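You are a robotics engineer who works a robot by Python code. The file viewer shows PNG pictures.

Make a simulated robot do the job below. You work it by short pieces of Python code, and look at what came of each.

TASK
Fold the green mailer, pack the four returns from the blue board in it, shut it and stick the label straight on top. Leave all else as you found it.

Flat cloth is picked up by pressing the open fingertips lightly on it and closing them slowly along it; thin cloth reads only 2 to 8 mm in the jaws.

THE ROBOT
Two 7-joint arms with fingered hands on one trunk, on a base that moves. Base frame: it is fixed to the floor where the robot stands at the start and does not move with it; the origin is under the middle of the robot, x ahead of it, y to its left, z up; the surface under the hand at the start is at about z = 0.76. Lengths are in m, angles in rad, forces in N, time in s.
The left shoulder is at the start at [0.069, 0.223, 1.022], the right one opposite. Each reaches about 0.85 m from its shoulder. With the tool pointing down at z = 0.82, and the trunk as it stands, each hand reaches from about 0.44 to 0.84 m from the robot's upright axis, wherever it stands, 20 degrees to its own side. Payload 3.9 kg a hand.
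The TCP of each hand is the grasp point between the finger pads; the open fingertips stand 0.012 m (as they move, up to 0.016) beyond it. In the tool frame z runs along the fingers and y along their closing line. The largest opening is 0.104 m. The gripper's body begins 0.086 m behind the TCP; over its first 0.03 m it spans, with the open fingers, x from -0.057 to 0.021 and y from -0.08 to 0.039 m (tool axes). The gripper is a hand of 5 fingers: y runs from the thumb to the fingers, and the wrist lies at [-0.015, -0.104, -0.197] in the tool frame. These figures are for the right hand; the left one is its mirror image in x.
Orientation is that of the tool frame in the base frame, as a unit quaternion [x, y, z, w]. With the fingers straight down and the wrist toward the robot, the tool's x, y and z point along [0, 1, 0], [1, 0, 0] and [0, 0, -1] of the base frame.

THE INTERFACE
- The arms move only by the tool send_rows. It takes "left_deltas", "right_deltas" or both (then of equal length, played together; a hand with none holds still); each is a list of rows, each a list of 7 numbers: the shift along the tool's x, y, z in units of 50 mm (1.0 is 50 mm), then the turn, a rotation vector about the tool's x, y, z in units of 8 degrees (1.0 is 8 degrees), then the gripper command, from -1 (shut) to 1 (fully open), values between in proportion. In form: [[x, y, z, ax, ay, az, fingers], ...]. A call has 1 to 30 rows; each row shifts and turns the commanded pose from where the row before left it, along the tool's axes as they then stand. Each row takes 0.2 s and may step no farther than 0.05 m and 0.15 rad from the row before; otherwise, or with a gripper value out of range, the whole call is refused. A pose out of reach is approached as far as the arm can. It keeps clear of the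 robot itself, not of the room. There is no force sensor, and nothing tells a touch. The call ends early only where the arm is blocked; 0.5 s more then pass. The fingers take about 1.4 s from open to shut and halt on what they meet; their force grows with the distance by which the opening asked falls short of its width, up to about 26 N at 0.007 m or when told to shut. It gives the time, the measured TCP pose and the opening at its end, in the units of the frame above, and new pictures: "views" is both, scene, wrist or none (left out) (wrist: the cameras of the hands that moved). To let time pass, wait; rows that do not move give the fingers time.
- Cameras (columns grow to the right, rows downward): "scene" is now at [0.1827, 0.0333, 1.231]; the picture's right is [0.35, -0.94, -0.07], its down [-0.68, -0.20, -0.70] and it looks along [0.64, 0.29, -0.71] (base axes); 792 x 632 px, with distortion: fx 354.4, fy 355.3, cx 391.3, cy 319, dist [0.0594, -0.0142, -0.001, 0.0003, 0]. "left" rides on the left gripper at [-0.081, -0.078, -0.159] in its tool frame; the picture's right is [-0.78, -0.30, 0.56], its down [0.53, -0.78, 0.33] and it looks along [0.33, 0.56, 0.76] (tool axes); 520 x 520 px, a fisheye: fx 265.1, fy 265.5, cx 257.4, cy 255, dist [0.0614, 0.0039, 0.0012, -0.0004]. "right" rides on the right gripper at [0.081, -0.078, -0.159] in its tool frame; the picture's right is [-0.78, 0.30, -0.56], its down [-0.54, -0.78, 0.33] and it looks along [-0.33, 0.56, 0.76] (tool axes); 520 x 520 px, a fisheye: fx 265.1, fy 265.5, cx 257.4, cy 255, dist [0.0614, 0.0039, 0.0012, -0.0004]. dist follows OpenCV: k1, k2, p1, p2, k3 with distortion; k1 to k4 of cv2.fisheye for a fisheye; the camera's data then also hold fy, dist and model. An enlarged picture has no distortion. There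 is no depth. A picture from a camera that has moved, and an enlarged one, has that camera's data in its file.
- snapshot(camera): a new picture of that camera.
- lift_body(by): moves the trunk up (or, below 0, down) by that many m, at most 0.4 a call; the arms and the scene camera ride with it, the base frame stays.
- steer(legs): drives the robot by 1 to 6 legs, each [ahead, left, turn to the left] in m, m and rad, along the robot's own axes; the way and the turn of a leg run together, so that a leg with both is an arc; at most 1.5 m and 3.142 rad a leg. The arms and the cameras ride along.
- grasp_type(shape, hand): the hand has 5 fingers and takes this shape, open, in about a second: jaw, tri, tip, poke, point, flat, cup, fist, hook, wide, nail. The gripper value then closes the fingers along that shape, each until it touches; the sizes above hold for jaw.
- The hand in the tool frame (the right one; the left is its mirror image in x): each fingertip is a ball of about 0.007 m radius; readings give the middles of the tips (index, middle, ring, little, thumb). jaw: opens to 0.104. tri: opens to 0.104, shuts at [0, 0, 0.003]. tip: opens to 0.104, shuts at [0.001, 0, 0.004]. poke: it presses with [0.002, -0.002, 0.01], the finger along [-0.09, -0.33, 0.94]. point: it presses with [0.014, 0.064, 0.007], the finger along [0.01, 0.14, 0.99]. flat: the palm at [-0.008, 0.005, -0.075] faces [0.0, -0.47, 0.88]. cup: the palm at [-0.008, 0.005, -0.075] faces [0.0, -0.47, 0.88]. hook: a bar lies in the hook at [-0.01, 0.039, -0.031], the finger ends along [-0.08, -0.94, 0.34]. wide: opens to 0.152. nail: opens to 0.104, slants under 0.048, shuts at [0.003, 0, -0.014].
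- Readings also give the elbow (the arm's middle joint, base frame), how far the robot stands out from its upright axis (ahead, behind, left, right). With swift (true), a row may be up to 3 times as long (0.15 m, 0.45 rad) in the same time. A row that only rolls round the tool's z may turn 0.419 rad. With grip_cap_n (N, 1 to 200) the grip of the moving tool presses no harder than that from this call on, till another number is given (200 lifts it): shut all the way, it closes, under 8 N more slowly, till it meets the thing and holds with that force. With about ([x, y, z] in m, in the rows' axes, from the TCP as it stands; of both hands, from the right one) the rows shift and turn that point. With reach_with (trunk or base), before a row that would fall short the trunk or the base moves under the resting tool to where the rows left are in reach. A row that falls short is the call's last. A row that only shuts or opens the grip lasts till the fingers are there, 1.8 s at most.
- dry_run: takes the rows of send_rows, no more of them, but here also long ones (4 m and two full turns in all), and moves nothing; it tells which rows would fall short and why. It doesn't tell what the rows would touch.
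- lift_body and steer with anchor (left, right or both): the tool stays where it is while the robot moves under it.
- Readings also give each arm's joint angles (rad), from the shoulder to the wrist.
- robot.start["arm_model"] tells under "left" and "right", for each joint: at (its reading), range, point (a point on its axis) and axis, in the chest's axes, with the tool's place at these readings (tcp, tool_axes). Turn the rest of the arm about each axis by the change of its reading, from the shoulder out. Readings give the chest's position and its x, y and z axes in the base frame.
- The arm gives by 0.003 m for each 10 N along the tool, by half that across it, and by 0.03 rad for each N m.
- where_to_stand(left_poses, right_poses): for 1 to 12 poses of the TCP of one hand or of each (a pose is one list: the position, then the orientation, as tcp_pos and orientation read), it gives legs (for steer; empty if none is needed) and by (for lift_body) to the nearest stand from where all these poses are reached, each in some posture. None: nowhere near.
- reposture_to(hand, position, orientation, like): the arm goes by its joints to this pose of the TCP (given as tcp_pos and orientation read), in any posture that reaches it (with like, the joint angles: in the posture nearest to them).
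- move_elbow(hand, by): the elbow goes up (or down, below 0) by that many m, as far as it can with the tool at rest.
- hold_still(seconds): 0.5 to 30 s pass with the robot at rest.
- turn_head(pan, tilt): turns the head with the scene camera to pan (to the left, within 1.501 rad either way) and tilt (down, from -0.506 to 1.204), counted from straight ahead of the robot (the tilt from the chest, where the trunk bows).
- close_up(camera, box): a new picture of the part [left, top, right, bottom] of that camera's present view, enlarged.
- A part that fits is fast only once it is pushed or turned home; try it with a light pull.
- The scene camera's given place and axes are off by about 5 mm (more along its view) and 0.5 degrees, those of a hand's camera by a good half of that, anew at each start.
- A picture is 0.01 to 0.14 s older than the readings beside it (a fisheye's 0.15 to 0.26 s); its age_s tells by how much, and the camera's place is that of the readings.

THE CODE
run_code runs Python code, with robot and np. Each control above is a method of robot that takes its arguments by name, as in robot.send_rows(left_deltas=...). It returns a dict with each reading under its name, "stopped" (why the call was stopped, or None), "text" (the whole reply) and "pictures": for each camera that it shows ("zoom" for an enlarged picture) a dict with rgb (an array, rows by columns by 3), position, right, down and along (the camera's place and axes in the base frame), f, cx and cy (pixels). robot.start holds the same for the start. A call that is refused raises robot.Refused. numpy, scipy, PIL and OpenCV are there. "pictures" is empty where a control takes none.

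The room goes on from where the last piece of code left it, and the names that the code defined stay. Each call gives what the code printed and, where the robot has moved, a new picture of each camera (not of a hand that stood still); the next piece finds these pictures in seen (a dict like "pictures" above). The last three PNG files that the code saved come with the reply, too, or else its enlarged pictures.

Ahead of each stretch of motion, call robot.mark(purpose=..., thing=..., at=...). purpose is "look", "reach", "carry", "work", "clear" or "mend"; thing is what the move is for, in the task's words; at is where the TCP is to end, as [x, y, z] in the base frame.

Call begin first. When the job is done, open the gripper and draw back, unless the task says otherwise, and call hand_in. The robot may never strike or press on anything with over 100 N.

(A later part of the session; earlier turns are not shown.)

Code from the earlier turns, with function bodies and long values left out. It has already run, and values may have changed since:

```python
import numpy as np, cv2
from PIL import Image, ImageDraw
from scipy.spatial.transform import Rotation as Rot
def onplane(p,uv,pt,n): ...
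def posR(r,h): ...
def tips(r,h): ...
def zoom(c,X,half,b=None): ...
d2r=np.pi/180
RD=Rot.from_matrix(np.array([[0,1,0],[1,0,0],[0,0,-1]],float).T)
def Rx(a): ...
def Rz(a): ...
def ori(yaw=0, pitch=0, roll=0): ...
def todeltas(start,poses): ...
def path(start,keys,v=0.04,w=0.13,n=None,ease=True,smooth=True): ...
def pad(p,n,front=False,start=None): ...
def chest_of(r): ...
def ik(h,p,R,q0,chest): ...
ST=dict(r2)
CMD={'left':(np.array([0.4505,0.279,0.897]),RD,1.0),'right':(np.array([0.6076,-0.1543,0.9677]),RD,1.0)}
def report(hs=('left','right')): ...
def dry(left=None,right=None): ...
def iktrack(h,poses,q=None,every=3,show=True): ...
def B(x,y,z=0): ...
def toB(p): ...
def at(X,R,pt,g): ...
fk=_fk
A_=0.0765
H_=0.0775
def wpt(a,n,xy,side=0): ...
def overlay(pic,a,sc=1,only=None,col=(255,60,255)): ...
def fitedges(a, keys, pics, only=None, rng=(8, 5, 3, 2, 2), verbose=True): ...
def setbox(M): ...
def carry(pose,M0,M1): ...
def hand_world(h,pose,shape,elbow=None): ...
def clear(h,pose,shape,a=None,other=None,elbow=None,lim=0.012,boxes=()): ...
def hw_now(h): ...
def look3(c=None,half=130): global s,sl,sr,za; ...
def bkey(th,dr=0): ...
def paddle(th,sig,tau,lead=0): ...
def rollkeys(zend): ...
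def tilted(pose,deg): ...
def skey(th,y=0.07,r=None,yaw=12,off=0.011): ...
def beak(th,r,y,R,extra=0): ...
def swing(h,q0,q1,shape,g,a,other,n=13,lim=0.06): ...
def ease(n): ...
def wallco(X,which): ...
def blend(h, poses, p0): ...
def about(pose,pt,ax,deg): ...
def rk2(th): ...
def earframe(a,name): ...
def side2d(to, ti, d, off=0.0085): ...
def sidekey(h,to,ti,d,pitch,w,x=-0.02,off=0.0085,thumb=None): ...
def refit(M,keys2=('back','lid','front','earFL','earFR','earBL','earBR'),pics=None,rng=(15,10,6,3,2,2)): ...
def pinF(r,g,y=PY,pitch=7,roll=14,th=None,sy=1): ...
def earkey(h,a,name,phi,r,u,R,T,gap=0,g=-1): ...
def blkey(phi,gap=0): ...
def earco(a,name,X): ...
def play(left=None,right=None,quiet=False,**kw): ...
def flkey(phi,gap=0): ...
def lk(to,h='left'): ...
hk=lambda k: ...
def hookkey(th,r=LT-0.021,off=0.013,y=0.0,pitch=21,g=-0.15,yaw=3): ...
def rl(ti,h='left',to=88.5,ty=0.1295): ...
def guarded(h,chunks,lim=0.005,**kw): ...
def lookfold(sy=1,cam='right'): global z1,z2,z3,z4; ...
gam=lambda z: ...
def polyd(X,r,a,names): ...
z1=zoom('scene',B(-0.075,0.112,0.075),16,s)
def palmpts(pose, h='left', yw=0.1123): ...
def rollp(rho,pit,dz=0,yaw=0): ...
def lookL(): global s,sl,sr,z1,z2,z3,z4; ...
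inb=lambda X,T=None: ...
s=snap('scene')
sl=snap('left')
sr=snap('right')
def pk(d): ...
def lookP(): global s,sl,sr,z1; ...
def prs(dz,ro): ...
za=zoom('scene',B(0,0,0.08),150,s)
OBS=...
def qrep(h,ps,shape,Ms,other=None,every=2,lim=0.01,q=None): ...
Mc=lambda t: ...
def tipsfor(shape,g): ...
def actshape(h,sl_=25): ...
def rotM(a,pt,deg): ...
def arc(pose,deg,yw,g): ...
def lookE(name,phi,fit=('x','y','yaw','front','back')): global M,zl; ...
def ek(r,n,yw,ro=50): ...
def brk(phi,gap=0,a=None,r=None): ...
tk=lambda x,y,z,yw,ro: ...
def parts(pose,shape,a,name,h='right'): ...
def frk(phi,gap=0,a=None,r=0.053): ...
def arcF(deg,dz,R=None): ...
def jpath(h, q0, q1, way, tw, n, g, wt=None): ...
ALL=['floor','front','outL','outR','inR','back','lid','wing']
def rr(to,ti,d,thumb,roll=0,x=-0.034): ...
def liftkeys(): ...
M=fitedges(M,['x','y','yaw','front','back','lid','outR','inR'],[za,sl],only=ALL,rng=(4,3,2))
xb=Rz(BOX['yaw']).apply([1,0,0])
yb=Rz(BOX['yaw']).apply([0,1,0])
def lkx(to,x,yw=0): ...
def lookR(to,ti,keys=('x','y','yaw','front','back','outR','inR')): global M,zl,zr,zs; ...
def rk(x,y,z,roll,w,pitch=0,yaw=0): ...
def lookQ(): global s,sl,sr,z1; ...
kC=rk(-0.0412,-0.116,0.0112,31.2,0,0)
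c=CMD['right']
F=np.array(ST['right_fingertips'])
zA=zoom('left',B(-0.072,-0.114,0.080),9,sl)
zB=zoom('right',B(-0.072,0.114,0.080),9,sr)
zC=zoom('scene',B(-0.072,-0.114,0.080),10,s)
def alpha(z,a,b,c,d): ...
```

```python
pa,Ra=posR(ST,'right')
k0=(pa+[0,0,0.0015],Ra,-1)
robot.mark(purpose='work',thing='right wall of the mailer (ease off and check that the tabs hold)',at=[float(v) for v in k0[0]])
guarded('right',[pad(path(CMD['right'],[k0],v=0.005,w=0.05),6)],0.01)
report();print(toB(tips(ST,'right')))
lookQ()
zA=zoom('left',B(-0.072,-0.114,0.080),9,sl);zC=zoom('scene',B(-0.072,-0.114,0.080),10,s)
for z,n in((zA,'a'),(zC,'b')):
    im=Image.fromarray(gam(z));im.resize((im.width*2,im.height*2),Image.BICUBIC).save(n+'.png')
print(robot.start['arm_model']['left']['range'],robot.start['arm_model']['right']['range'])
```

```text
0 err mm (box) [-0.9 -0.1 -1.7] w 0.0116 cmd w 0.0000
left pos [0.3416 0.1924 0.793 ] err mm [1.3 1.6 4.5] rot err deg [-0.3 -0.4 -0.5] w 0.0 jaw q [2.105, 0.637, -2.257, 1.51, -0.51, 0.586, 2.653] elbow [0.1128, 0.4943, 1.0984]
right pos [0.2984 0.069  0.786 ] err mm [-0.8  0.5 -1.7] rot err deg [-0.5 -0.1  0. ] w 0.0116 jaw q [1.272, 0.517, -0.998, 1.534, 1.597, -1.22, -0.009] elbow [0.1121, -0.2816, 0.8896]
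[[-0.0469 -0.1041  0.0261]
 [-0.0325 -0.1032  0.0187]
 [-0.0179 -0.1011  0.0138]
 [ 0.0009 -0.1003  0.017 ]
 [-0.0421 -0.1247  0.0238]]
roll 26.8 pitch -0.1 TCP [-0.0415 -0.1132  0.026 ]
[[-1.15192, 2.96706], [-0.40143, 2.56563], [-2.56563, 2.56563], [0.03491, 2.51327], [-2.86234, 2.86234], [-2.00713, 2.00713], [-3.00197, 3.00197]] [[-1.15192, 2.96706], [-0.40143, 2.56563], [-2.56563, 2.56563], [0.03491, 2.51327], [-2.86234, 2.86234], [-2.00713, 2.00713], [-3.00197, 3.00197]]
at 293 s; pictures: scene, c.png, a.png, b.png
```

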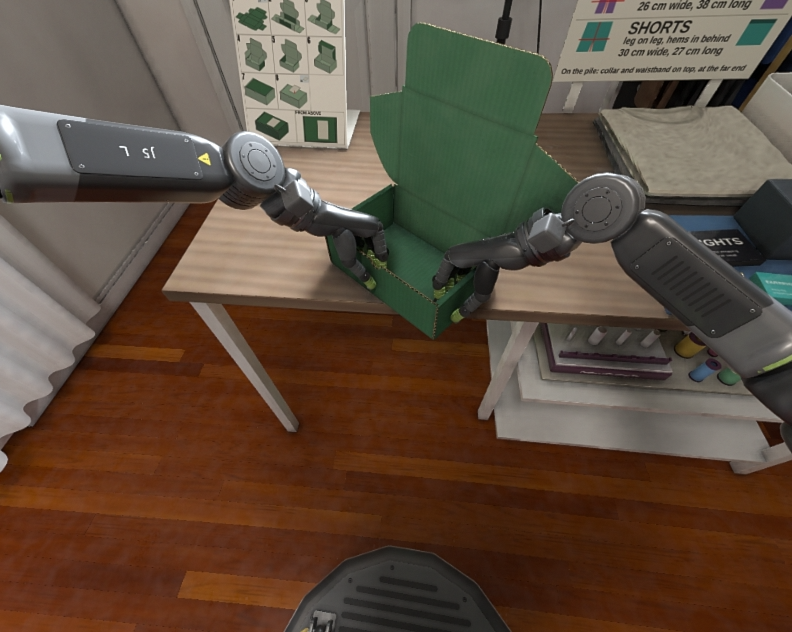

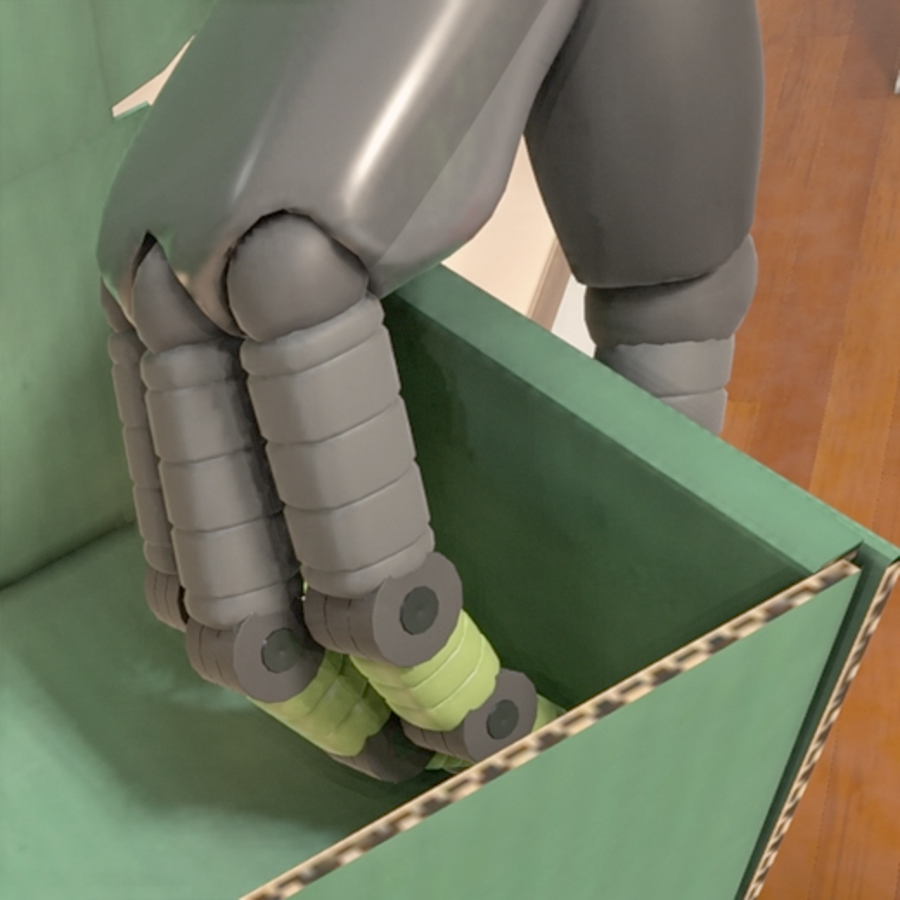

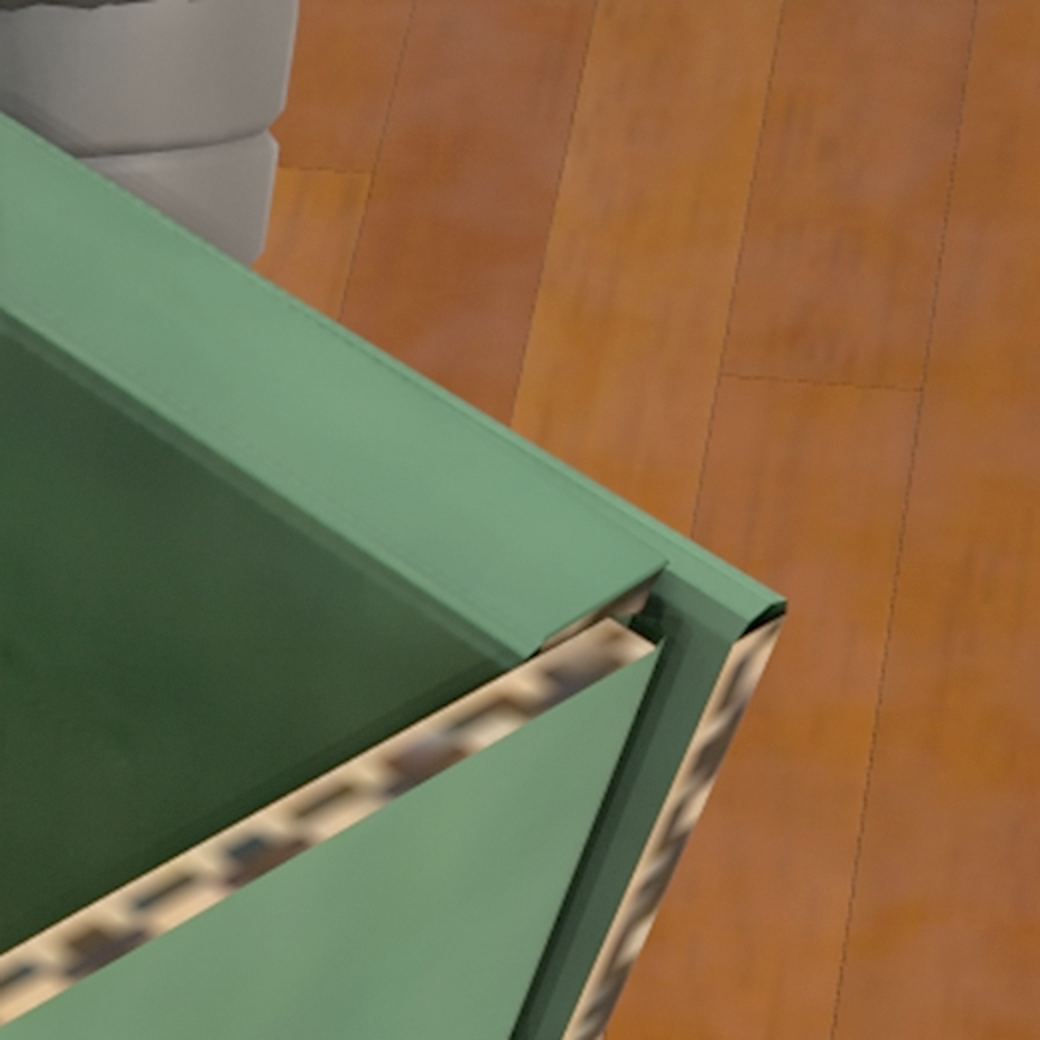

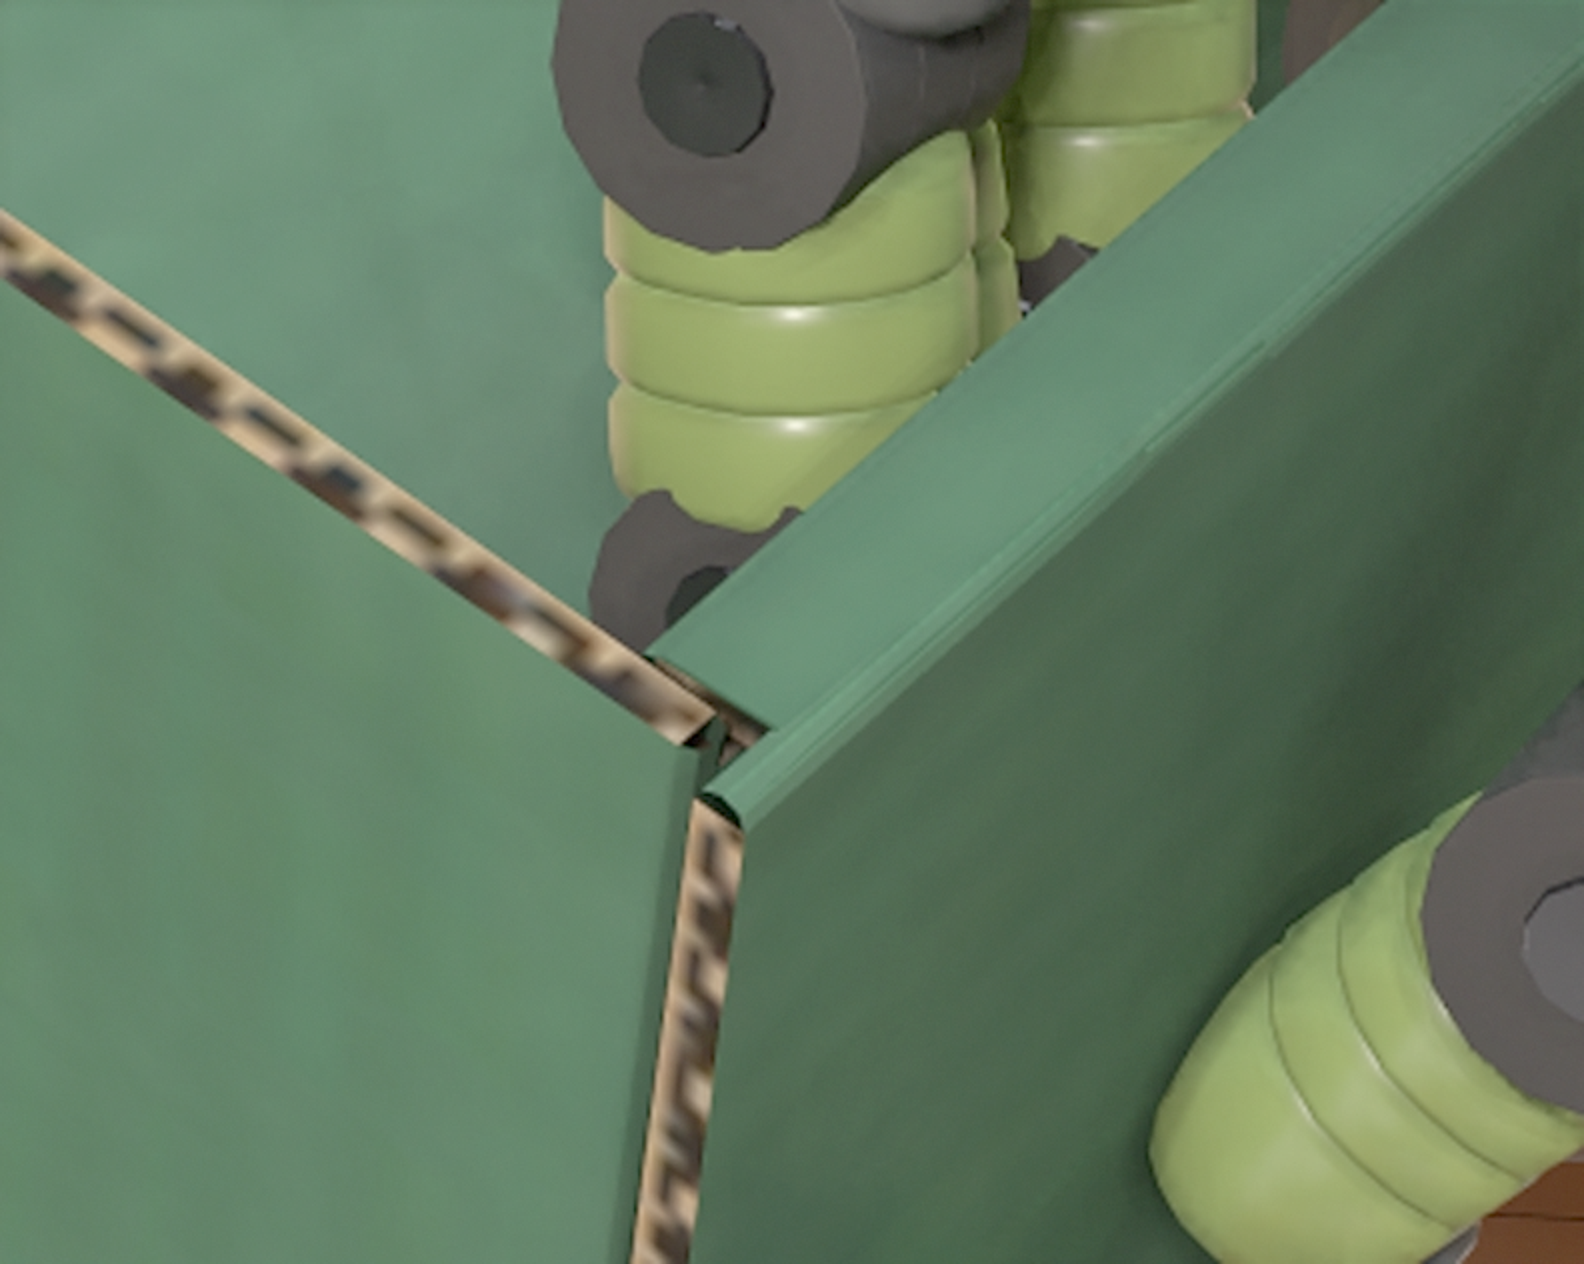

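```python
M.update(inR=180,spR=90,outR=90)
M1=dict(M,x=0.45,y=0.095,yaw=0.0,front=90,back=85.5,lid=0,wingL=0,wingR=0,flap=0)
XH=A_+H_
def mirR(R): 
    m=R.as_matrix();S=np.diag([1,-1,1.]);return Rot.from_matrix(S@m@np.diag([-1,1,1.]))
def wingkey(h,a,R,g,u=0.110,v=0.045,back=0.0):
    # R: orientation of the right hand in the box frame
    sy=1 if h=='left' else -1;X=wpt(a,'wing'+h[0].upper(),(XH+u,sy*(0.107+v)))
    R=Rz(a['yaw'])*(R if h=='right' else mirR(R))
    return at(X,R,[0,0,0.003+back],g)
def wR(psi,r,sk):
    # closing line turned by psi, approach r from straight down, then skewed by sk about the tool's x (fingers toward the thumb side)
    return Rz(-psi)*Rx(r)*RD*Rot.from_rotvec([sk*d2r,0,0])
def Mw(a,rho,phi): return dict(a,wingL=rho,wingR=rho,lid=180-a['back']-phi)
print(wR(90,30,22).as_matrix().round(2))
ST_=[(0,94.5,wR(0,32,-5)),(25,93,wR(35,32,-5)),(60,90,wR(62,32,5)),(95,85,wR(82,34,18)),(96,62,wR(86,48,20)),(95,40,wR(88,60,22))]
for h in('right','left'):
    for q0 in([1.3,0.5,-1.0,1.5,1.6,-1.2,0],[1.5,0.5,-1.2,1.2,1.0,-1.0,-0.5],[1.8,0.6,-1.8,1.3,-1.0,0.8,2.2]):
        q=np.array(q0);print(h,q0)
        for rho,phi,R in ST_:
            a=Mw(M1,rho,phi);k=wingkey(h,a,R,0.003/0.052-1);q,e,er=ik(h,k[0],k[1],q,chest_of(ST))
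            oh='left' if h=='right' else 'right'
            print('  ',rho,phi,k[0].round(3),q.round(2),'e%.0f'%(e*1000),clear(h,k,'tip',a,other=hand_world(oh,wingkey(oh,a,R,-0.94),'tip'),elbow=fk(h,q,chest_of(ST))[2][3],lim=0.012,boxes=OBS) if q0[0]==1.3 and h=='right' else '')
```

```text
[[ 0.87  0.19  0.46]
 [ 0.   -0.93  0.37]
 [ 0.5  -0.32 -0.8 ]]
right [1.3, 0.5, -1.0, 1.5, 1.6, -1.2, 0]
   0 94.5 [ 0.541 -0.059  0.952] [ 1.67  0.45 -0.97  0.95  1.27 -1.07  0.6 ] e0 wingR:t3 -1,i3 -0
   25 93 [ 0.518 -0.054  0.953] [ 1.62  0.45 -1.03  1.35  0.65 -1.38  1.55] e0 wingR:t3 -1,i3 -0
   60 90 [ 0.492 -0.035  0.952] [ 1.65  0.32 -1.03  1.34  0.57 -1.72  1.94] e0 wingR:t3 -1,i3 0
   95 85 [ 0.477 -0.009  0.948] [ 1.62  0.24 -0.96  1.33  0.56 -1.85  2.22] e0 wingR:t3 -2,i3 -1
   96 62 [ 0.439 -0.008  0.918] [ 1.42  0.36 -1.    1.72  0.36 -1.82  2.48] e0 wingR:t3 -2,i3 -1
   95 40 [ 0.417 -0.009  0.878] [ 1.26  0.45 -1.1   1.91  0.1  -1.71  2.67] e0 wingR:t3 -2,i3 -1
right [1.5, 0.5, -1.2, 1.2, 1.0, -1.0, -0.5]
   0 94.5 [ 0.541 -0.059  0.952] [ 1.63  0.42 -0.87  0.95  1.2  -1.11  0.58] e0 
   25 93 [ 0.518 -0.054  0.953] [ 1.57  0.42 -0.93  1.35  0.59 -1.42  1.5 ] e0 
   60 90 [ 0.492 -0.035  0.952] [ 1.6   0.29 -0.93  1.34  0.48 -1.75  1.88] e0 
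   95 85 [ 0.477 -0.009  0.948] [ 1.56  0.2  -0.86  1.33  0.46 -1.88  2.16] e0 
   96 62 [ 0.439 -0.008  0.918] [ 1.36  0.32 -0.9   1.72  0.27 -1.85  2.4 ] e0 
   95 40 [ 0.417 -0.009  0.878] [ 1.18  0.41 -1.    1.91  0.03 -1.72  2.58] e0 
right [1.8, 0.6, -1.8, 1.3, -1.0, 0.8, 2.2]
   0 94.5 [ 0.541 -0.059  0.952] [ 2.26  0.37 -2.54  0.95  0.03  0.49  2.97] e1 
   25 93 [ 0.518 -0.054  0.953] [ 2.42  0.33 -2.43  1.35  1.43 -0.67  2.02] e0 
   60 90 [ 0.492 -0.035  0.952] [ 2.45  0.2  -2.41  1.34  1.6  -0.96  2.33] e0 
   95 85 [ 0.477 -0.009  0.948] [ 2.44  0.16 -2.37  1.33  1.71 -1.04  2.58] e0 
   96 62 [ 0.439 -0.008  0.918] [ 2.03  0.46 -1.8   1.72  0.9  -1.45  2.97] e0 
   95 40 [ 0.417 -0.009  0.878] [ 1.57  0.53 -1.47  1.91  0.33 -1.65  2.97] e0 
left [1.3, 0.5, -1.0, 1.5, 1.6, -1.2, 0]
   0 94.5 [0.541 0.249 0.952] [ 1.66  0.47 -0.97  0.95  1.29 -1.07  0.57] e0 
   25 93 [0.518 0.244 0.953] [ 1.61  0.48 -1.02  1.36  0.66 -1.37  1.53] e0 
   60 90 [0.492 0.225 0.952] [ 1.64  0.36 -1.02  1.36  0.58 -1.71  1.92] e0 
   95 85 [0.477 0.199 0.948] [ 1.61  0.28 -0.95  1.36  0.57 -1.84  2.21] e0 
   96 62 [0.439 0.198 0.918] [ 1.41  0.4  -0.98  1.75  0.37 -1.81  2.47] e0 
   95 40 [0.417 0.199 0.878] [ 1.24  0.49 -1.07  1.93  0.11 -1.69  2.66] e0 
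left [1.5, 0.5, -1.2, 1.2, 1.0, -1.0, -0.5]
   0 94.5 [0.541 0.249 0.952] [ 1.63  0.45 -0.87  0.95  1.22 -1.11  0.56] e0 
   25 93 [0.518 0.244 0.953] [ 1.56  0.45 -0.92  1.36  0.6  -1.41  1.48] e0 
   60 90 [0.492 0.225 0.952] [ 1.59  0.32 -0.92  1.36  0.5  -1.75  1.87] e0 
   95 85 [0.477 0.199 0.948] [ 1.56  0.24 -0.85  1.36  0.48 -1.88  2.15] e0 
   96 62 [0.439 0.198 0.918] [ 1.35  0.36 -0.88  1.75  0.29 -1.84  2.39] e0 
   95 40 [0.417 0.199 0.878] [ 1.16  0.45 -0.97  1.93  0.04 -1.7   2.57] e0 
left [1.8, 0.6, -1.8, 1.3, -1.0, 0.8, 2.2]
   0 94.5 [0.541 0.249 0.952] [ 2.26  0.4  -2.54  0.94  0.02  0.51  2.97] e1 
   25 93 [0.518 0.244 0.953] [ 2.42  0.36 -2.44  1.37  1.43 -0.65  2.  ] e0 
   60 90 [0.492 0.225 0.952] [ 2.46  0.23 -2.44  1.36  1.6  -0.94  2.32] e0 
   95 85 [0.477 0.199 0.948] [ 2.46  0.19 -2.4   1.36  1.71 -1.02  2.58] e0 
   96 62 [0.439 0.198 0.918] [ 2.05  0.5  -1.83  1.75  0.9  -1.43  2.97] e0 
   95 40 [0.417 0.199 0.878] [ 1.57  0.58 -1.47  1.93  0.34 -1.62  2.97] e0
at 293 s; pictures: none, as the robot has not moved
```

```python
look3(B(0,0,0.05),170)
M=fitedges(M,['x','y','yaw','front','back'],[za,sl,sr],only=ALL,rng=(8,5,3,2));setbox(M)
M1=dict(M,x=0.447,y=0.095,yaw=0.0,front=90,back=85.5,lid=0,wingL=0,wingR=0,flap=0)
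pL,RL=posR(ST,'left');gO=0.030/0.052-1
kl0=(pL+[0,0,0.001],RL,-0.8);kl1=(pL+[0,0,0.012],RL,gO);kl2=(pL+[0,0,0.085]+yb*0.02-xb*0.005,RL,gO)
pl1=path(CMD['left'],[kl0,kl1,kl2],v=[0.01,0.012,0.03])
qs=qrep('left',pl1,'jaw',M,other=hw_now('right'),every=2,lim=0.006)
W0=wingkey('left',Mw(M1,0,94.5),wR(0,28,-5),0.04/0.052-1,back=0.10)
q1,e,er=ik('left',W0[0],W0[1],np.array([1.85,0.5,-1.25,1.0,1.5,-1.0,0.6]),chest_of(ST));print(W0[0],q1,e)
way=[kl2[0],kl2[0]+[0.02,0.04,0.07],W0[0]+[-0.07,0.01,-0.02],W0[0]]
pl2,qq=jpath('left',qs[-1],q1,way,[0,0.33,0.72,1],20,W0[2])
rows=np.array(todeltas(pl1[-1],pl2));print(np.linalg.norm(rows[:,:3],axis=1).max(),np.linalg.norm(rows[:,3:6],axis=1).max()*8*d2r)
for p,q in list(zip(pl2,qq))[::2]+[(pl2[-1],qq[-1])]:
    print(p[0].round(3),q.round(2),p[1].apply([0,0,1]).round(2),clear('left',p,'jaw',M,other=hw_now('right'),elbow=fk('left',q,chest_of(ST))[2][3],lim=0.03,boxes=OBS),'||',clear('left',p,'jaw',M1,lim=0.03))
```

```text
{'x': 0.3981, 'y': 0.138, 'yaw': -36.5091, 'front': 90.2168, 'back': 85.0411} n 563 med mm 0.89
0 [0.341 0.192 0.792] [ 2.09  0.64 -2.26  1.5  -0.5   0.59  2.64] e0 front:i3 -1,m3 2,t3 4
2 [0.342 0.193 0.812] [ 2.13  0.65 -2.25  1.5  -0.51  0.62  2.67] e0 
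4 [0.347 0.206 0.861] [ 2.22  0.67 -2.24  1.48 -0.5   0.73  2.7 ] e0 
5 [0.349 0.212 0.878] [ 2.25  0.67 -2.23  1.46 -0.49  0.77  2.7 ] e0 
[0.5292 0.2952 1.04  ] [ 1.9519  0.5259 -1.2303  0.833   1.5422 -1.145   0.4866] 2.305671602905175e-06
0.39312253346016757 0.17857032282086033
[0.349 0.215 0.884] [ 2.23  0.74 -2.2   1.5  -0.44  0.72  2.65] [-0.24 -0.36 -0.9 ]  || outL:r3 27 | spL:r3 25,m3 29 | inL:r3 27
[0.353 0.227 0.907] [ 2.13  0.95 -2.1   1.63 -0.22  0.52  2.41] [-0.07 -0.62 -0.78]  || 
[0.361 0.24  0.929] [ 2.05  1.08 -1.99  1.75 -0.01  0.32  2.18] [ 0.11 -0.73 -0.67]  || 
[0.37  0.253 0.95 ] [ 1.98  1.15 -1.89  1.85  0.2   0.12  1.95] [ 0.28 -0.74 -0.61]  || 
[0.388 0.271 0.973] [ 1.94  1.18 -1.78  1.9   0.42 -0.09  1.71] [ 0.42 -0.67 -0.61]  || 
[0.414 0.289 0.994] [ 1.93  1.15 -1.68  1.88  0.63 -0.29  1.48] [ 0.51 -0.57 -0.65]  || 
[0.443 0.303 1.012] [ 1.93  1.07 -1.57  1.8   0.85 -0.49  1.25] [ 0.53 -0.46 -0.71]  || 
[0.47  0.305 1.024] [ 1.93  0.95 -1.47  1.64  1.06 -0.69  1.01] [ 0.47 -0.37 -0.8 ]  || 
[0.496 0.304 1.033] [ 1.93  0.8  -1.36  1.39  1.27 -0.89  0.78] [ 0.34 -0.35 -0.87]  || 
[0.522 0.298 1.039] [ 1.94  0.59 -1.26  0.98  1.49 -1.09  0.54] [ 0.14 -0.43 -0.89]  || 
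[0.529 0.295 1.04 ] [ 1.95  0.53 -1.23  0.83  1.54 -1.15  0.49] [ 0.09 -0.47 -0.88]  ||
at 293 s; pictures: 896_zoom.png
```

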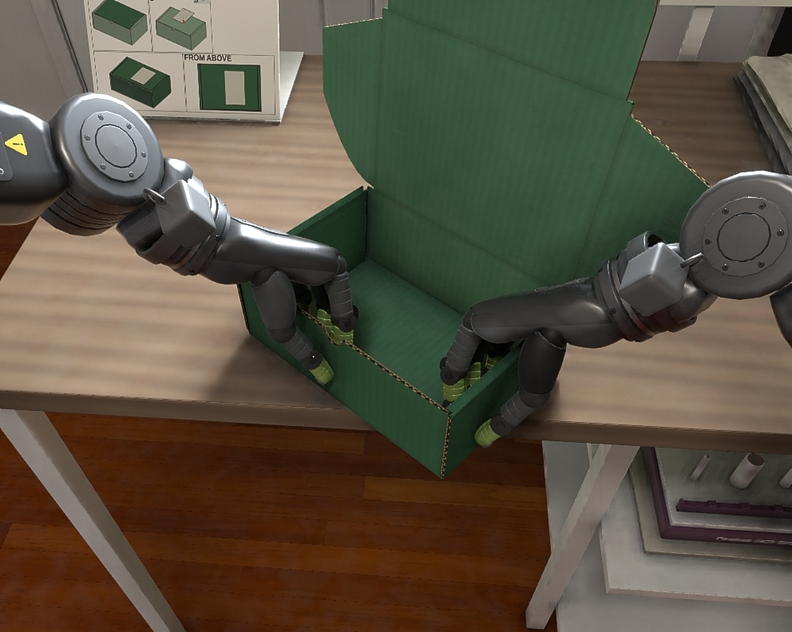

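```python
robot.mark(purpose='clear',thing='front wall of the green mailer',at=[float(v) for v in kl2[0]])
play(left=pl1)
look3(B(0,0,0.05),170)
M=fitedges(M,['x','y','yaw','front','back'],[za,sl,sr],only=ALL,rng=(8,5,3,2));setbox(M)
W0=wingkey('left',Mw(M1,0,94.5),wR(0,28,-5),0.04/0.052-1,back=0.09)
q0=np.array(ST['left_joint angles'])
q1,e,er=ik('left',W0[0],W0[1],np.array([1.85,0.5,-1.25,1.0,1.5,-1.0,0.6]),chest_of(ST))
pn=fk('left',q0,chest_of(ST));p0=(pn[0],Rot.from_matrix(pn[1]),gO)
way=[p0[0],p0[0]+[0.02,0.045,0.07],W0[0]+[-0.07,0.015,-0.02],W0[0]]
pl2,qq=jpath('left',q0,q1,way,[0,0.33,0.72,1],27,W0[2]);pl2=blend('left',pl2,p0)
rows=np.array(todeltas(CMD['left'],pl2));print(np.linalg.norm(rows[:,:3],axis=1).max(),np.linalg.norm(rows[:,3:6],axis=1).max()*8*d2r)
cR=CMD['right'];n=27
wt=np.r_[np.zeros(5),0.5,np.ones(15),0.5,np.zeros(5)];tt=np.cumsum(wt)/wt.sum()
Ms=[dict(M,x=M['x']+(M1['x']-M['x'])*t,y=M['y']+(M1['y']-M['y'])*t,yaw=M['yaw']+(M1['yaw']-M['yaw'])*t) for t in tt]
pr=[carry(cR,M,a) for a in Ms]
dry(left=pl2,right=pr)
qs=iktrack('right',pr,every=6)
for i in range(0,27,2): print(i,clear('left',pl2[i],'jaw',Ms[i],other=hand_world('right',pr[i],'jaw'),elbow=fk('left',qq[i],chest_of(ST))[2][3],lim=0.04,boxes=OBS))
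overlay(dict(za,rgb=gam(za)),M,1.5).save('a.png')
```

```text
left pos [0.3488 0.2111 0.8769] err mm [-0.4 -0.5 -1.1] rot err deg [ 0.1 -0.  -0.4] w 0.0316 jaw q [2.262, 0.668, -2.244, 1.48, -0.483, 0.763, 2.702] elbow [0.0898, 0.5037, 1.1344]
clock 295.0
{'x': 0.4009, 'y': 0.1408, 'yaw': -37.7095, 'front': 91.2782, 'back': 85.118} n 581 med mm 1.22
0.27698089188145497 0.13752977159580687
right hand would fall short: row 19, 20, 21, 22 (row 19: the arm is stretched; short by 0.01 m and 0.035 rad; the last pose is in reach with the trunk moved by -0.1 m; with reach_with the robot looks for a place from which the rows are in reach)
left fingertips at the last pose, as now bent (base frame): [[0.552, 0.283, 1.032], [0.552, 0.298, 1.024], [0.552, 0.315, 1.02], [0.553, 0.334, 1.023], [0.506, 0.287, 1.027]]
right fingertips at the last pose, as now bent (base frame): [[0.404, -0.013, 0.787], [0.419, -0.012, 0.779], [0.434, -0.009, 0.775], [0.453, -0.008, 0.778], [0.41, -0.033, 0.786]]
0 [0.299 0.068 0.788] [ 1.27  0.51 -1.    1.52  1.61 -1.22 -0.02] err 0.000 0.000 elb [ 0.11 -0.28  0.89]
6 [0.308 0.058 0.788] [ 1.29  0.5  -0.98  1.44  1.66 -1.27 -0.14] err 0.000 0.000 elb [ 0.11 -0.27  0.89]
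12 [0.348 0.02  0.788] [ 1.4   0.36 -0.97  1.    1.78 -1.53 -0.59] err 0.000 0.000 elb [ 0.14 -0.23  0.92]
18 [ 0.391 -0.013  0.788] [ 1.65  0.04 -1.03  0.13  1.75 -1.77 -1.23] err 0.003 0.053 elb [ 0.18 -0.13  0.99]
19 [ 0.399 -0.018  0.788] [ 1.66  0.04 -1.03  0.13  1.73 -1.76 -1.27] err 0.005 0.100 elb [ 0.18 -0.13  0.99]
20 [ 0.407 -0.022  0.788] [ 1.66  0.05 -1.04  0.13  1.72 -1.75 -1.31] err 0.007 0.147 elb [ 0.18 -0.13  0.99]
21 [ 0.411 -0.024  0.788] [ 1.67  0.05 -1.04  0.13  1.72 -1.74 -1.33] err 0.008 0.170 elb [ 0.18 -0.13  1.  ]
22 [ 0.411 -0.024  0.788] [ 1.67  0.05 -1.04  0.13  1.72 -1.74 -1.33] err 0.008 0.170 elb [ 0.18 -0.13  1.  ]
23 [ 0.411 -0.024  0.788] [ 1.67  0.05 -1.04  0.13  1.72 -1.74 -1.33] err 0.008 0.170 elb [ 0.18 -0.13  1.  ]
24 [ 0.411 -0.024  0.788] [ 1.67  0.05 -1.04  0.13  1.71 -1.74 -1.33] err 0.008 0.170 elb [ 0.18 -0.13  1.  ]
25 [ 0.411 -0.024  0.788] [ 1.67  0.05 -1.04  0.13  1.71 -1.74 -1.33] err 0.008 0.170 elb [ 0.18 -0.13  1.  ]
26 [ 0.411 -0.024  0.788] [ 1.67  0.05 -1.04  0.13  1.71 -1.74 -1.33] err 0.008 0.170 elb [ 0.18 -0.13  1.  ]
0 front:r3 31,m3 33
2 
4 
6 
8 
10 
12 
14 
16 
18 
20 
22 
24 
26
at 295 s; pictures: scene, right, left, a.png
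```

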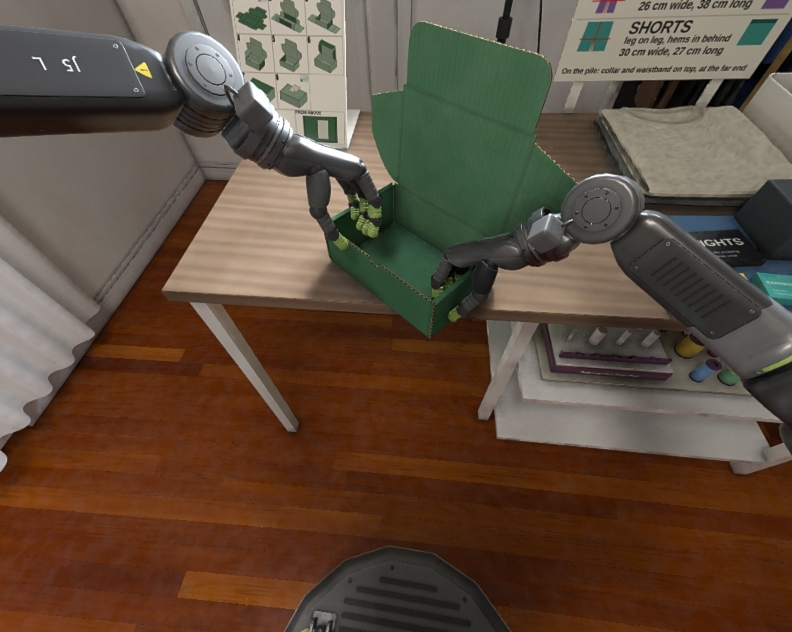

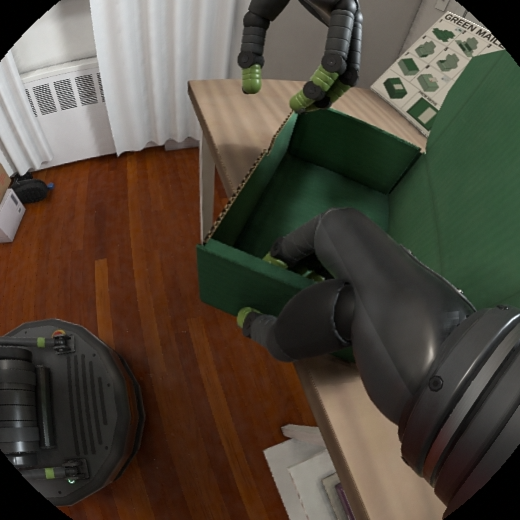

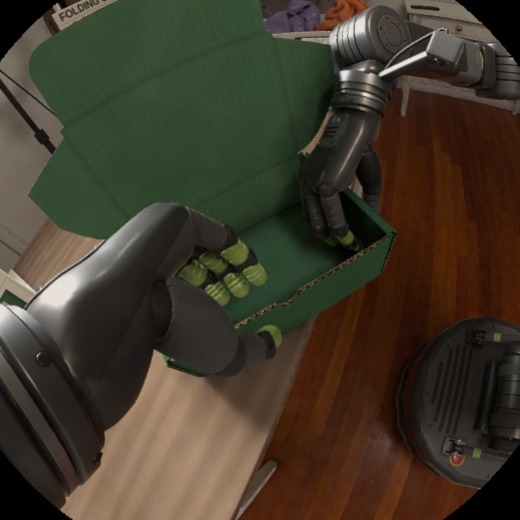

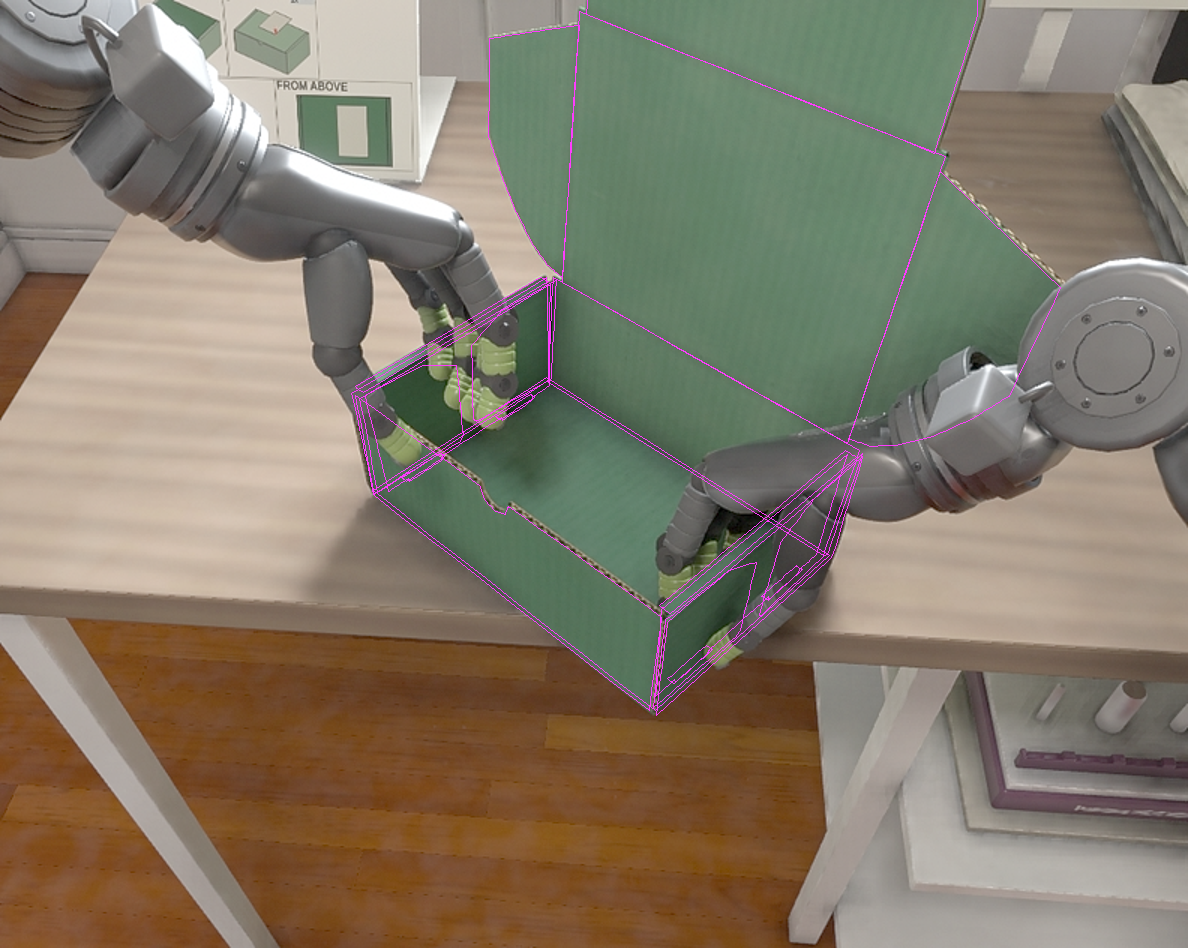

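```python
ch0=chest_of(ST)
def chest_at(bx,by): return (ch0[0]+[bx+0.2194,by-0.0948,0],ch0[1])
for bx,mx in[(-0.11,0.47),(-0.11,0.50),(-0.11,0.52)]:
    ch=chest_at(bx,0.0);M1=dict(M1,x=mx,y=0.0);print('base',bx,'box',mx)
    k=carry(cR,M,M1);q,e,er=ik('right',k[0],k[1],np.array([1.4,0.36,-0.97,1.0,1.78,-1.53,-0.59]),ch);print('  carry',q.round(2),round(e,4))
    q=np.array([1.7,0.5,-1.15,1.2,1.3,-1.0,0.6])
    for rho,phi,R in ST_:
        a=Mw(M1,rho,phi);k=wingkey('right',a,R,0.003/0.052-1);q,e,er=ik('right',k[0],k[1],q,ch)
        print('  ',rho,phi,k[0].round(3),q.round(2),'e%.0f'%(e*1000))
    for nm,p,R in[('tights',[0.486,-0.356,0.78],ori(99,0,0)),('lashes',[0.43,-0.48,0.78],ori(90,0,0)),('place',[mx,0.05,0.78],ori(90,0,0)),('flap0',[mx-0.03,0,0.97],ori(0,0,0)),('flap1',[mx-0.045,0,0.865],ori(0,32,0))]:
        q,e,er=ik('right',np.array(p),R,np.array([1.4,0.5,-1.1,1.3,1.3,-1.2,0.0]),ch);print('  ',nm,q.round(2),round(e,4))
```

```text
base -0.11 box 0.47
  carry [ 1.44  0.34 -1.    0.86  1.82 -1.8  -0.92] 0.0
   0 94.5 [ 0.561 -0.154  0.952] [ 1.65  0.74 -1.11  1.49  1.28 -1.06  0.94] e0
   25 93 [ 0.538 -0.149  0.953] [ 1.66  0.66 -1.15  1.78  0.75 -1.51  1.8 ] e0
   60 90 [ 0.512 -0.13   0.952] [ 1.69  0.5  -1.14  1.76  0.74 -1.88  2.19] e0
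   95 85 [ 0.497 -0.104  0.948] [ 1.68  0.42 -1.12  1.75  0.81 -1.98  2.53] e0
   96 62 [ 0.459 -0.103  0.918] [ 1.54  0.51 -1.2   2.07  0.57 -1.97  2.79] e0
   95 40 [ 0.437 -0.104  0.878] [ 1.41  0.57 -1.36  2.23  0.23 -1.92  2.97] e0
   tights [ 1.47  0.66 -0.88  0.7   1.68 -1.8  -1.69] 0.0
   lashes [ 1.4   0.9  -0.82  0.71  1.72 -1.84 -1.76] 0.0
   place [ 1.44  0.15 -1.08  1.11  1.51 -1.31 -0.76] 0.0
   flap0 [ 1.77  0.21 -1.09  1.65  0.93 -1.87  1.18] 0.0
   flap1 [ 1.24  0.27 -1.22  2.1  -0.07 -1.79  1.22] 0.0
base -0.11 box 0.5
  carry [ 1.54  0.2  -1.02  0.53  1.78 -1.84 -1.1 ] 0.0
   0 94.5 [ 0.591 -0.154  0.952] [ 1.67  0.66 -1.11  1.34  1.31 -1.04  0.85] e0
   25 93 [ 0.568 -0.149  0.953] [ 1.67  0.61 -1.15  1.65  0.74 -1.45  1.74] e0
   60 90 [ 0.542 -0.13   0.952] [ 1.69  0.46 -1.15  1.63  0.72 -1.81  2.13] e0
   95 85 [ 0.527 -0.104  0.948] [ 1.65  0.37 -1.07  1.62  0.73 -1.94  2.42] e0
   96 62 [ 0.489 -0.103  0.918] [ 1.5   0.47 -1.13  1.96  0.5  -1.93  2.69] e0
   95 40 [ 0.467 -0.104  0.878] [ 1.36  0.54 -1.28  2.13  0.19 -1.85  2.87] e0
   tights [ 1.47  0.66 -0.88  0.7   1.68 -1.8  -1.69] 0.0
   lashes [ 1.4   0.9  -0.82  0.71  1.72 -1.84 -1.76] 0.0
   place [ 1.48  0.07 -1.05  0.9   1.51 -1.33 -0.89] 0.0
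   flap0 [ 1.78  0.19 -1.11  1.53  0.91 -1.8   1.11] 0.0
   flap1 [ 1.2   0.25 -1.14  2.   -0.09 -1.69  1.14] 0.0
base -0.11 box 0.52
  carry [ 1.65  0.04 -1.05  0.13  1.73 -1.86 -1.31] 0.0014
   0 94.5 [ 0.611 -0.154  0.952] [ 1.68  0.61 -1.11  1.22  1.32 -1.03  0.78] e0
   25 93 [ 0.588 -0.149  0.953] [ 1.67  0.57 -1.16  1.56  0.73 -1.41  1.7 ] e0
   60 90 [ 0.562 -0.13   0.952] [ 1.7   0.43 -1.15  1.54  0.7  -1.77  2.09] e0
   95 85 [ 0.547 -0.104  0.948] [ 1.66  0.35 -1.08  1.53  0.72 -1.89  2.38] e0
   96 62 [ 0.509 -0.103  0.918] [ 1.5   0.46 -1.13  1.89  0.49 -1.88  2.65] e0
   95 40 [ 0.487 -0.104  0.878] [ 1.36  0.53 -1.26  2.06  0.19 -1.8   2.84] e0
   tights [ 1.47  0.66 -0.88  0.7   1.68 -1.8  -1.69] 0.0
   lashes [ 1.4   0.9  -0.82  0.71  1.72 -1.84 -1.76] 0.0
   place [ 1.52  0.   -1.02  0.72  1.52 -1.34 -1.  ] 0.0
   flap0 [ 1.79  0.18 -1.12  1.45  0.91 -1.76  1.06] 0.0
   flap1 [ 1.26  0.27 -1.17  1.94 -0.04 -1.64  1.18] 0.0
at 295 s; pictures: none, as the robot has not moved
```

```python
M1r=dict(M1,x=0.38,y=0.095,yaw=0.0)
W0=wingkey('left',Mw(M1r,0,94.5),wR(0,28,-5),0.04/0.052-1,back=0.10)
q1,e,er=ik('left',W0[0],W0[1],np.array([1.85,0.7,-1.3,1.3,1.5,-1.0,0.8]),chest_of(ST));print(W0[0],q1.round(2),e)
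way=[p0[0],p0[0]+[0.0,0.05,0.07],W0[0]+[-0.05,0.02,-0.02],W0[0]]
pl2,qq=jpath('left',q0,q1,way,[0,0.33,0.72,1],24,W0[2]);pl2=blend('left',pl2,p0)
rows=np.array(todeltas(CMD['left'],pl2));print(np.linalg.norm(rows[:,:3],axis=1).max(),np.linalg.norm(rows[:,3:6],axis=1).max()*8*d2r)
wt=np.r_[np.zeros(5),0.5,np.ones(14),0.5,np.zeros(3)];tt=np.cumsum(wt)/wt.sum()
Ms=[dict(M,x=M['x']+(M1r['x']-M['x'])*t,y=M['y']+(M1r['y']-M['y'])*t,yaw=M['yaw']+(M1r['yaw']-M['yaw'])*t) for t in tt]
pr=[carry(cR,M,a) for a in Ms];pr=[(p+[0,0,0.004*min(1,max(0,(i-1)/3))],R,-1) for i,(p,R,g) in enumerate(pr)]
t=dry(left=pl2,right=pr)
for i in range(0,24,2): print(i,qq[i].round(2),clear('left',pl2[i],'jaw',Ms[i],other=hand_world('right',pr[i],'jaw'),elbow=fk('left',qq[i],chest_of(ST))[2][3],lim=0.04,boxes=OBS))
```

```text
[0.4622 0.2952 1.04  ] [ 1.96  0.76 -1.29  1.28  1.53 -1.14  0.74] 5.731772676546857e-07
0.293016736762979 0.15596671619855698
every row is in reach
left fingertips at the last pose, as now bent (base frame): [[0.484, 0.288, 1.041], [0.484, 0.303, 1.033], [0.484, 0.32, 1.028], [0.485, 0.339, 1.032], [0.438, 0.292, 1.035]]
right fingertips at the last pose, as now bent (base frame): [[0.337, -0.013, 0.791], [0.352, -0.012, 0.783], [0.367, -0.009, 0.779], [0.386, -0.008, 0.783], [0.343, -0.032, 0.79]]
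0 [ 2.25  0.73 -2.22  1.51 -0.44  0.72  2.66] front:r3 31,m3 33
2 [ 2.17  0.92 -2.14  1.63 -0.26  0.56  2.49] 
4 [ 2.1   1.07 -2.06  1.75 -0.09  0.39  2.32] 
6 [ 2.04  1.17 -1.97  1.86  0.08  0.22  2.15] 
8 [ 1.99  1.25 -1.89  1.96  0.26  0.06  1.98] 
10 [ 1.97  1.28 -1.81  2.01  0.43 -0.11  1.81] 
12 [ 1.97  1.27 -1.72  2.01  0.61 -0.27  1.64] 
14 [ 1.97  1.22 -1.64  1.97  0.78 -0.44  1.47] 
16 [ 1.98  1.15 -1.56  1.9   0.96 -0.61  1.3 ] 
18 [ 1.98  1.05 -1.47  1.78  1.13 -0.77  1.13] 
20 [ 1.97  0.94 -1.39  1.61  1.31 -0.94  0.96] 
22 [ 1.96  0.8  -1.31  1.36  1.48 -1.1   0.79]
at 295 s; pictures: scene
```

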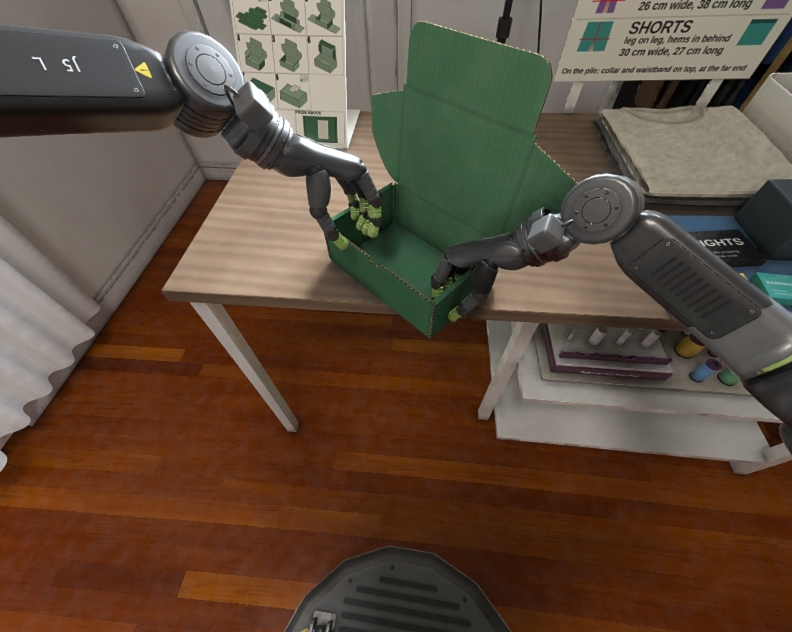

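```python
pl2,qq=jpath('left',q0,q1,way,[0,0.33,0.72,1],26,W0[2]);pl2=blend('left',pl2,p0)
pr=pad(pr,26)
robot.mark(purpose='carry',thing='green mailer (turn it square, onto the table)',at=[float(v) for v in pr[-1][0]])
play(left=pl2,right=pr,grip_cap_n=200)
setbox(M1r)
look3(B(0,0,0.05),170)
M=fitedges(dict(M1r,z=0.003),['x','y','yaw','front','back','roll','tilt','z'],[za,sl,sr],only=ALL,rng=(12,8,5,3,2));setbox(M)
overlay(dict(za,rgb=gam(za)),M,1.5).save('a.png')
```

```text
left pos [0.4629 0.2945 1.0397] err mm [ 0.7 -0.7 -0.3] rot err deg [ 0.3  0.  -0.2] w 0.0407 jaw q [2.463, 0.705, -2.157, 1.3, 2.108, -0.759, 0.628] elbow [0.0589, 0.5132, 1.1807]
right pos [ 0.3443 -0.0218  0.7918] err mm [0.6 2.6 0.1] rot err deg [-0.2 -0.2  0.1] w 0.0079 jaw q [1.506, 0.276, -1.03, 0.71, 1.824, -1.817, -0.998] elbow [0.1594, -0.2047, 0.9481]
clock 301.1
{'x': 0.3793, 'y': 0.0926, 'yaw': -1.3842, 'front': 92.1006, 'back': 84.5814, 'roll': -0.3779, 'tilt': 1.7452, 'z': 0.0063} n 721 med mm 1.15
at 301 s; pictures: scene, right, left, a.png
```

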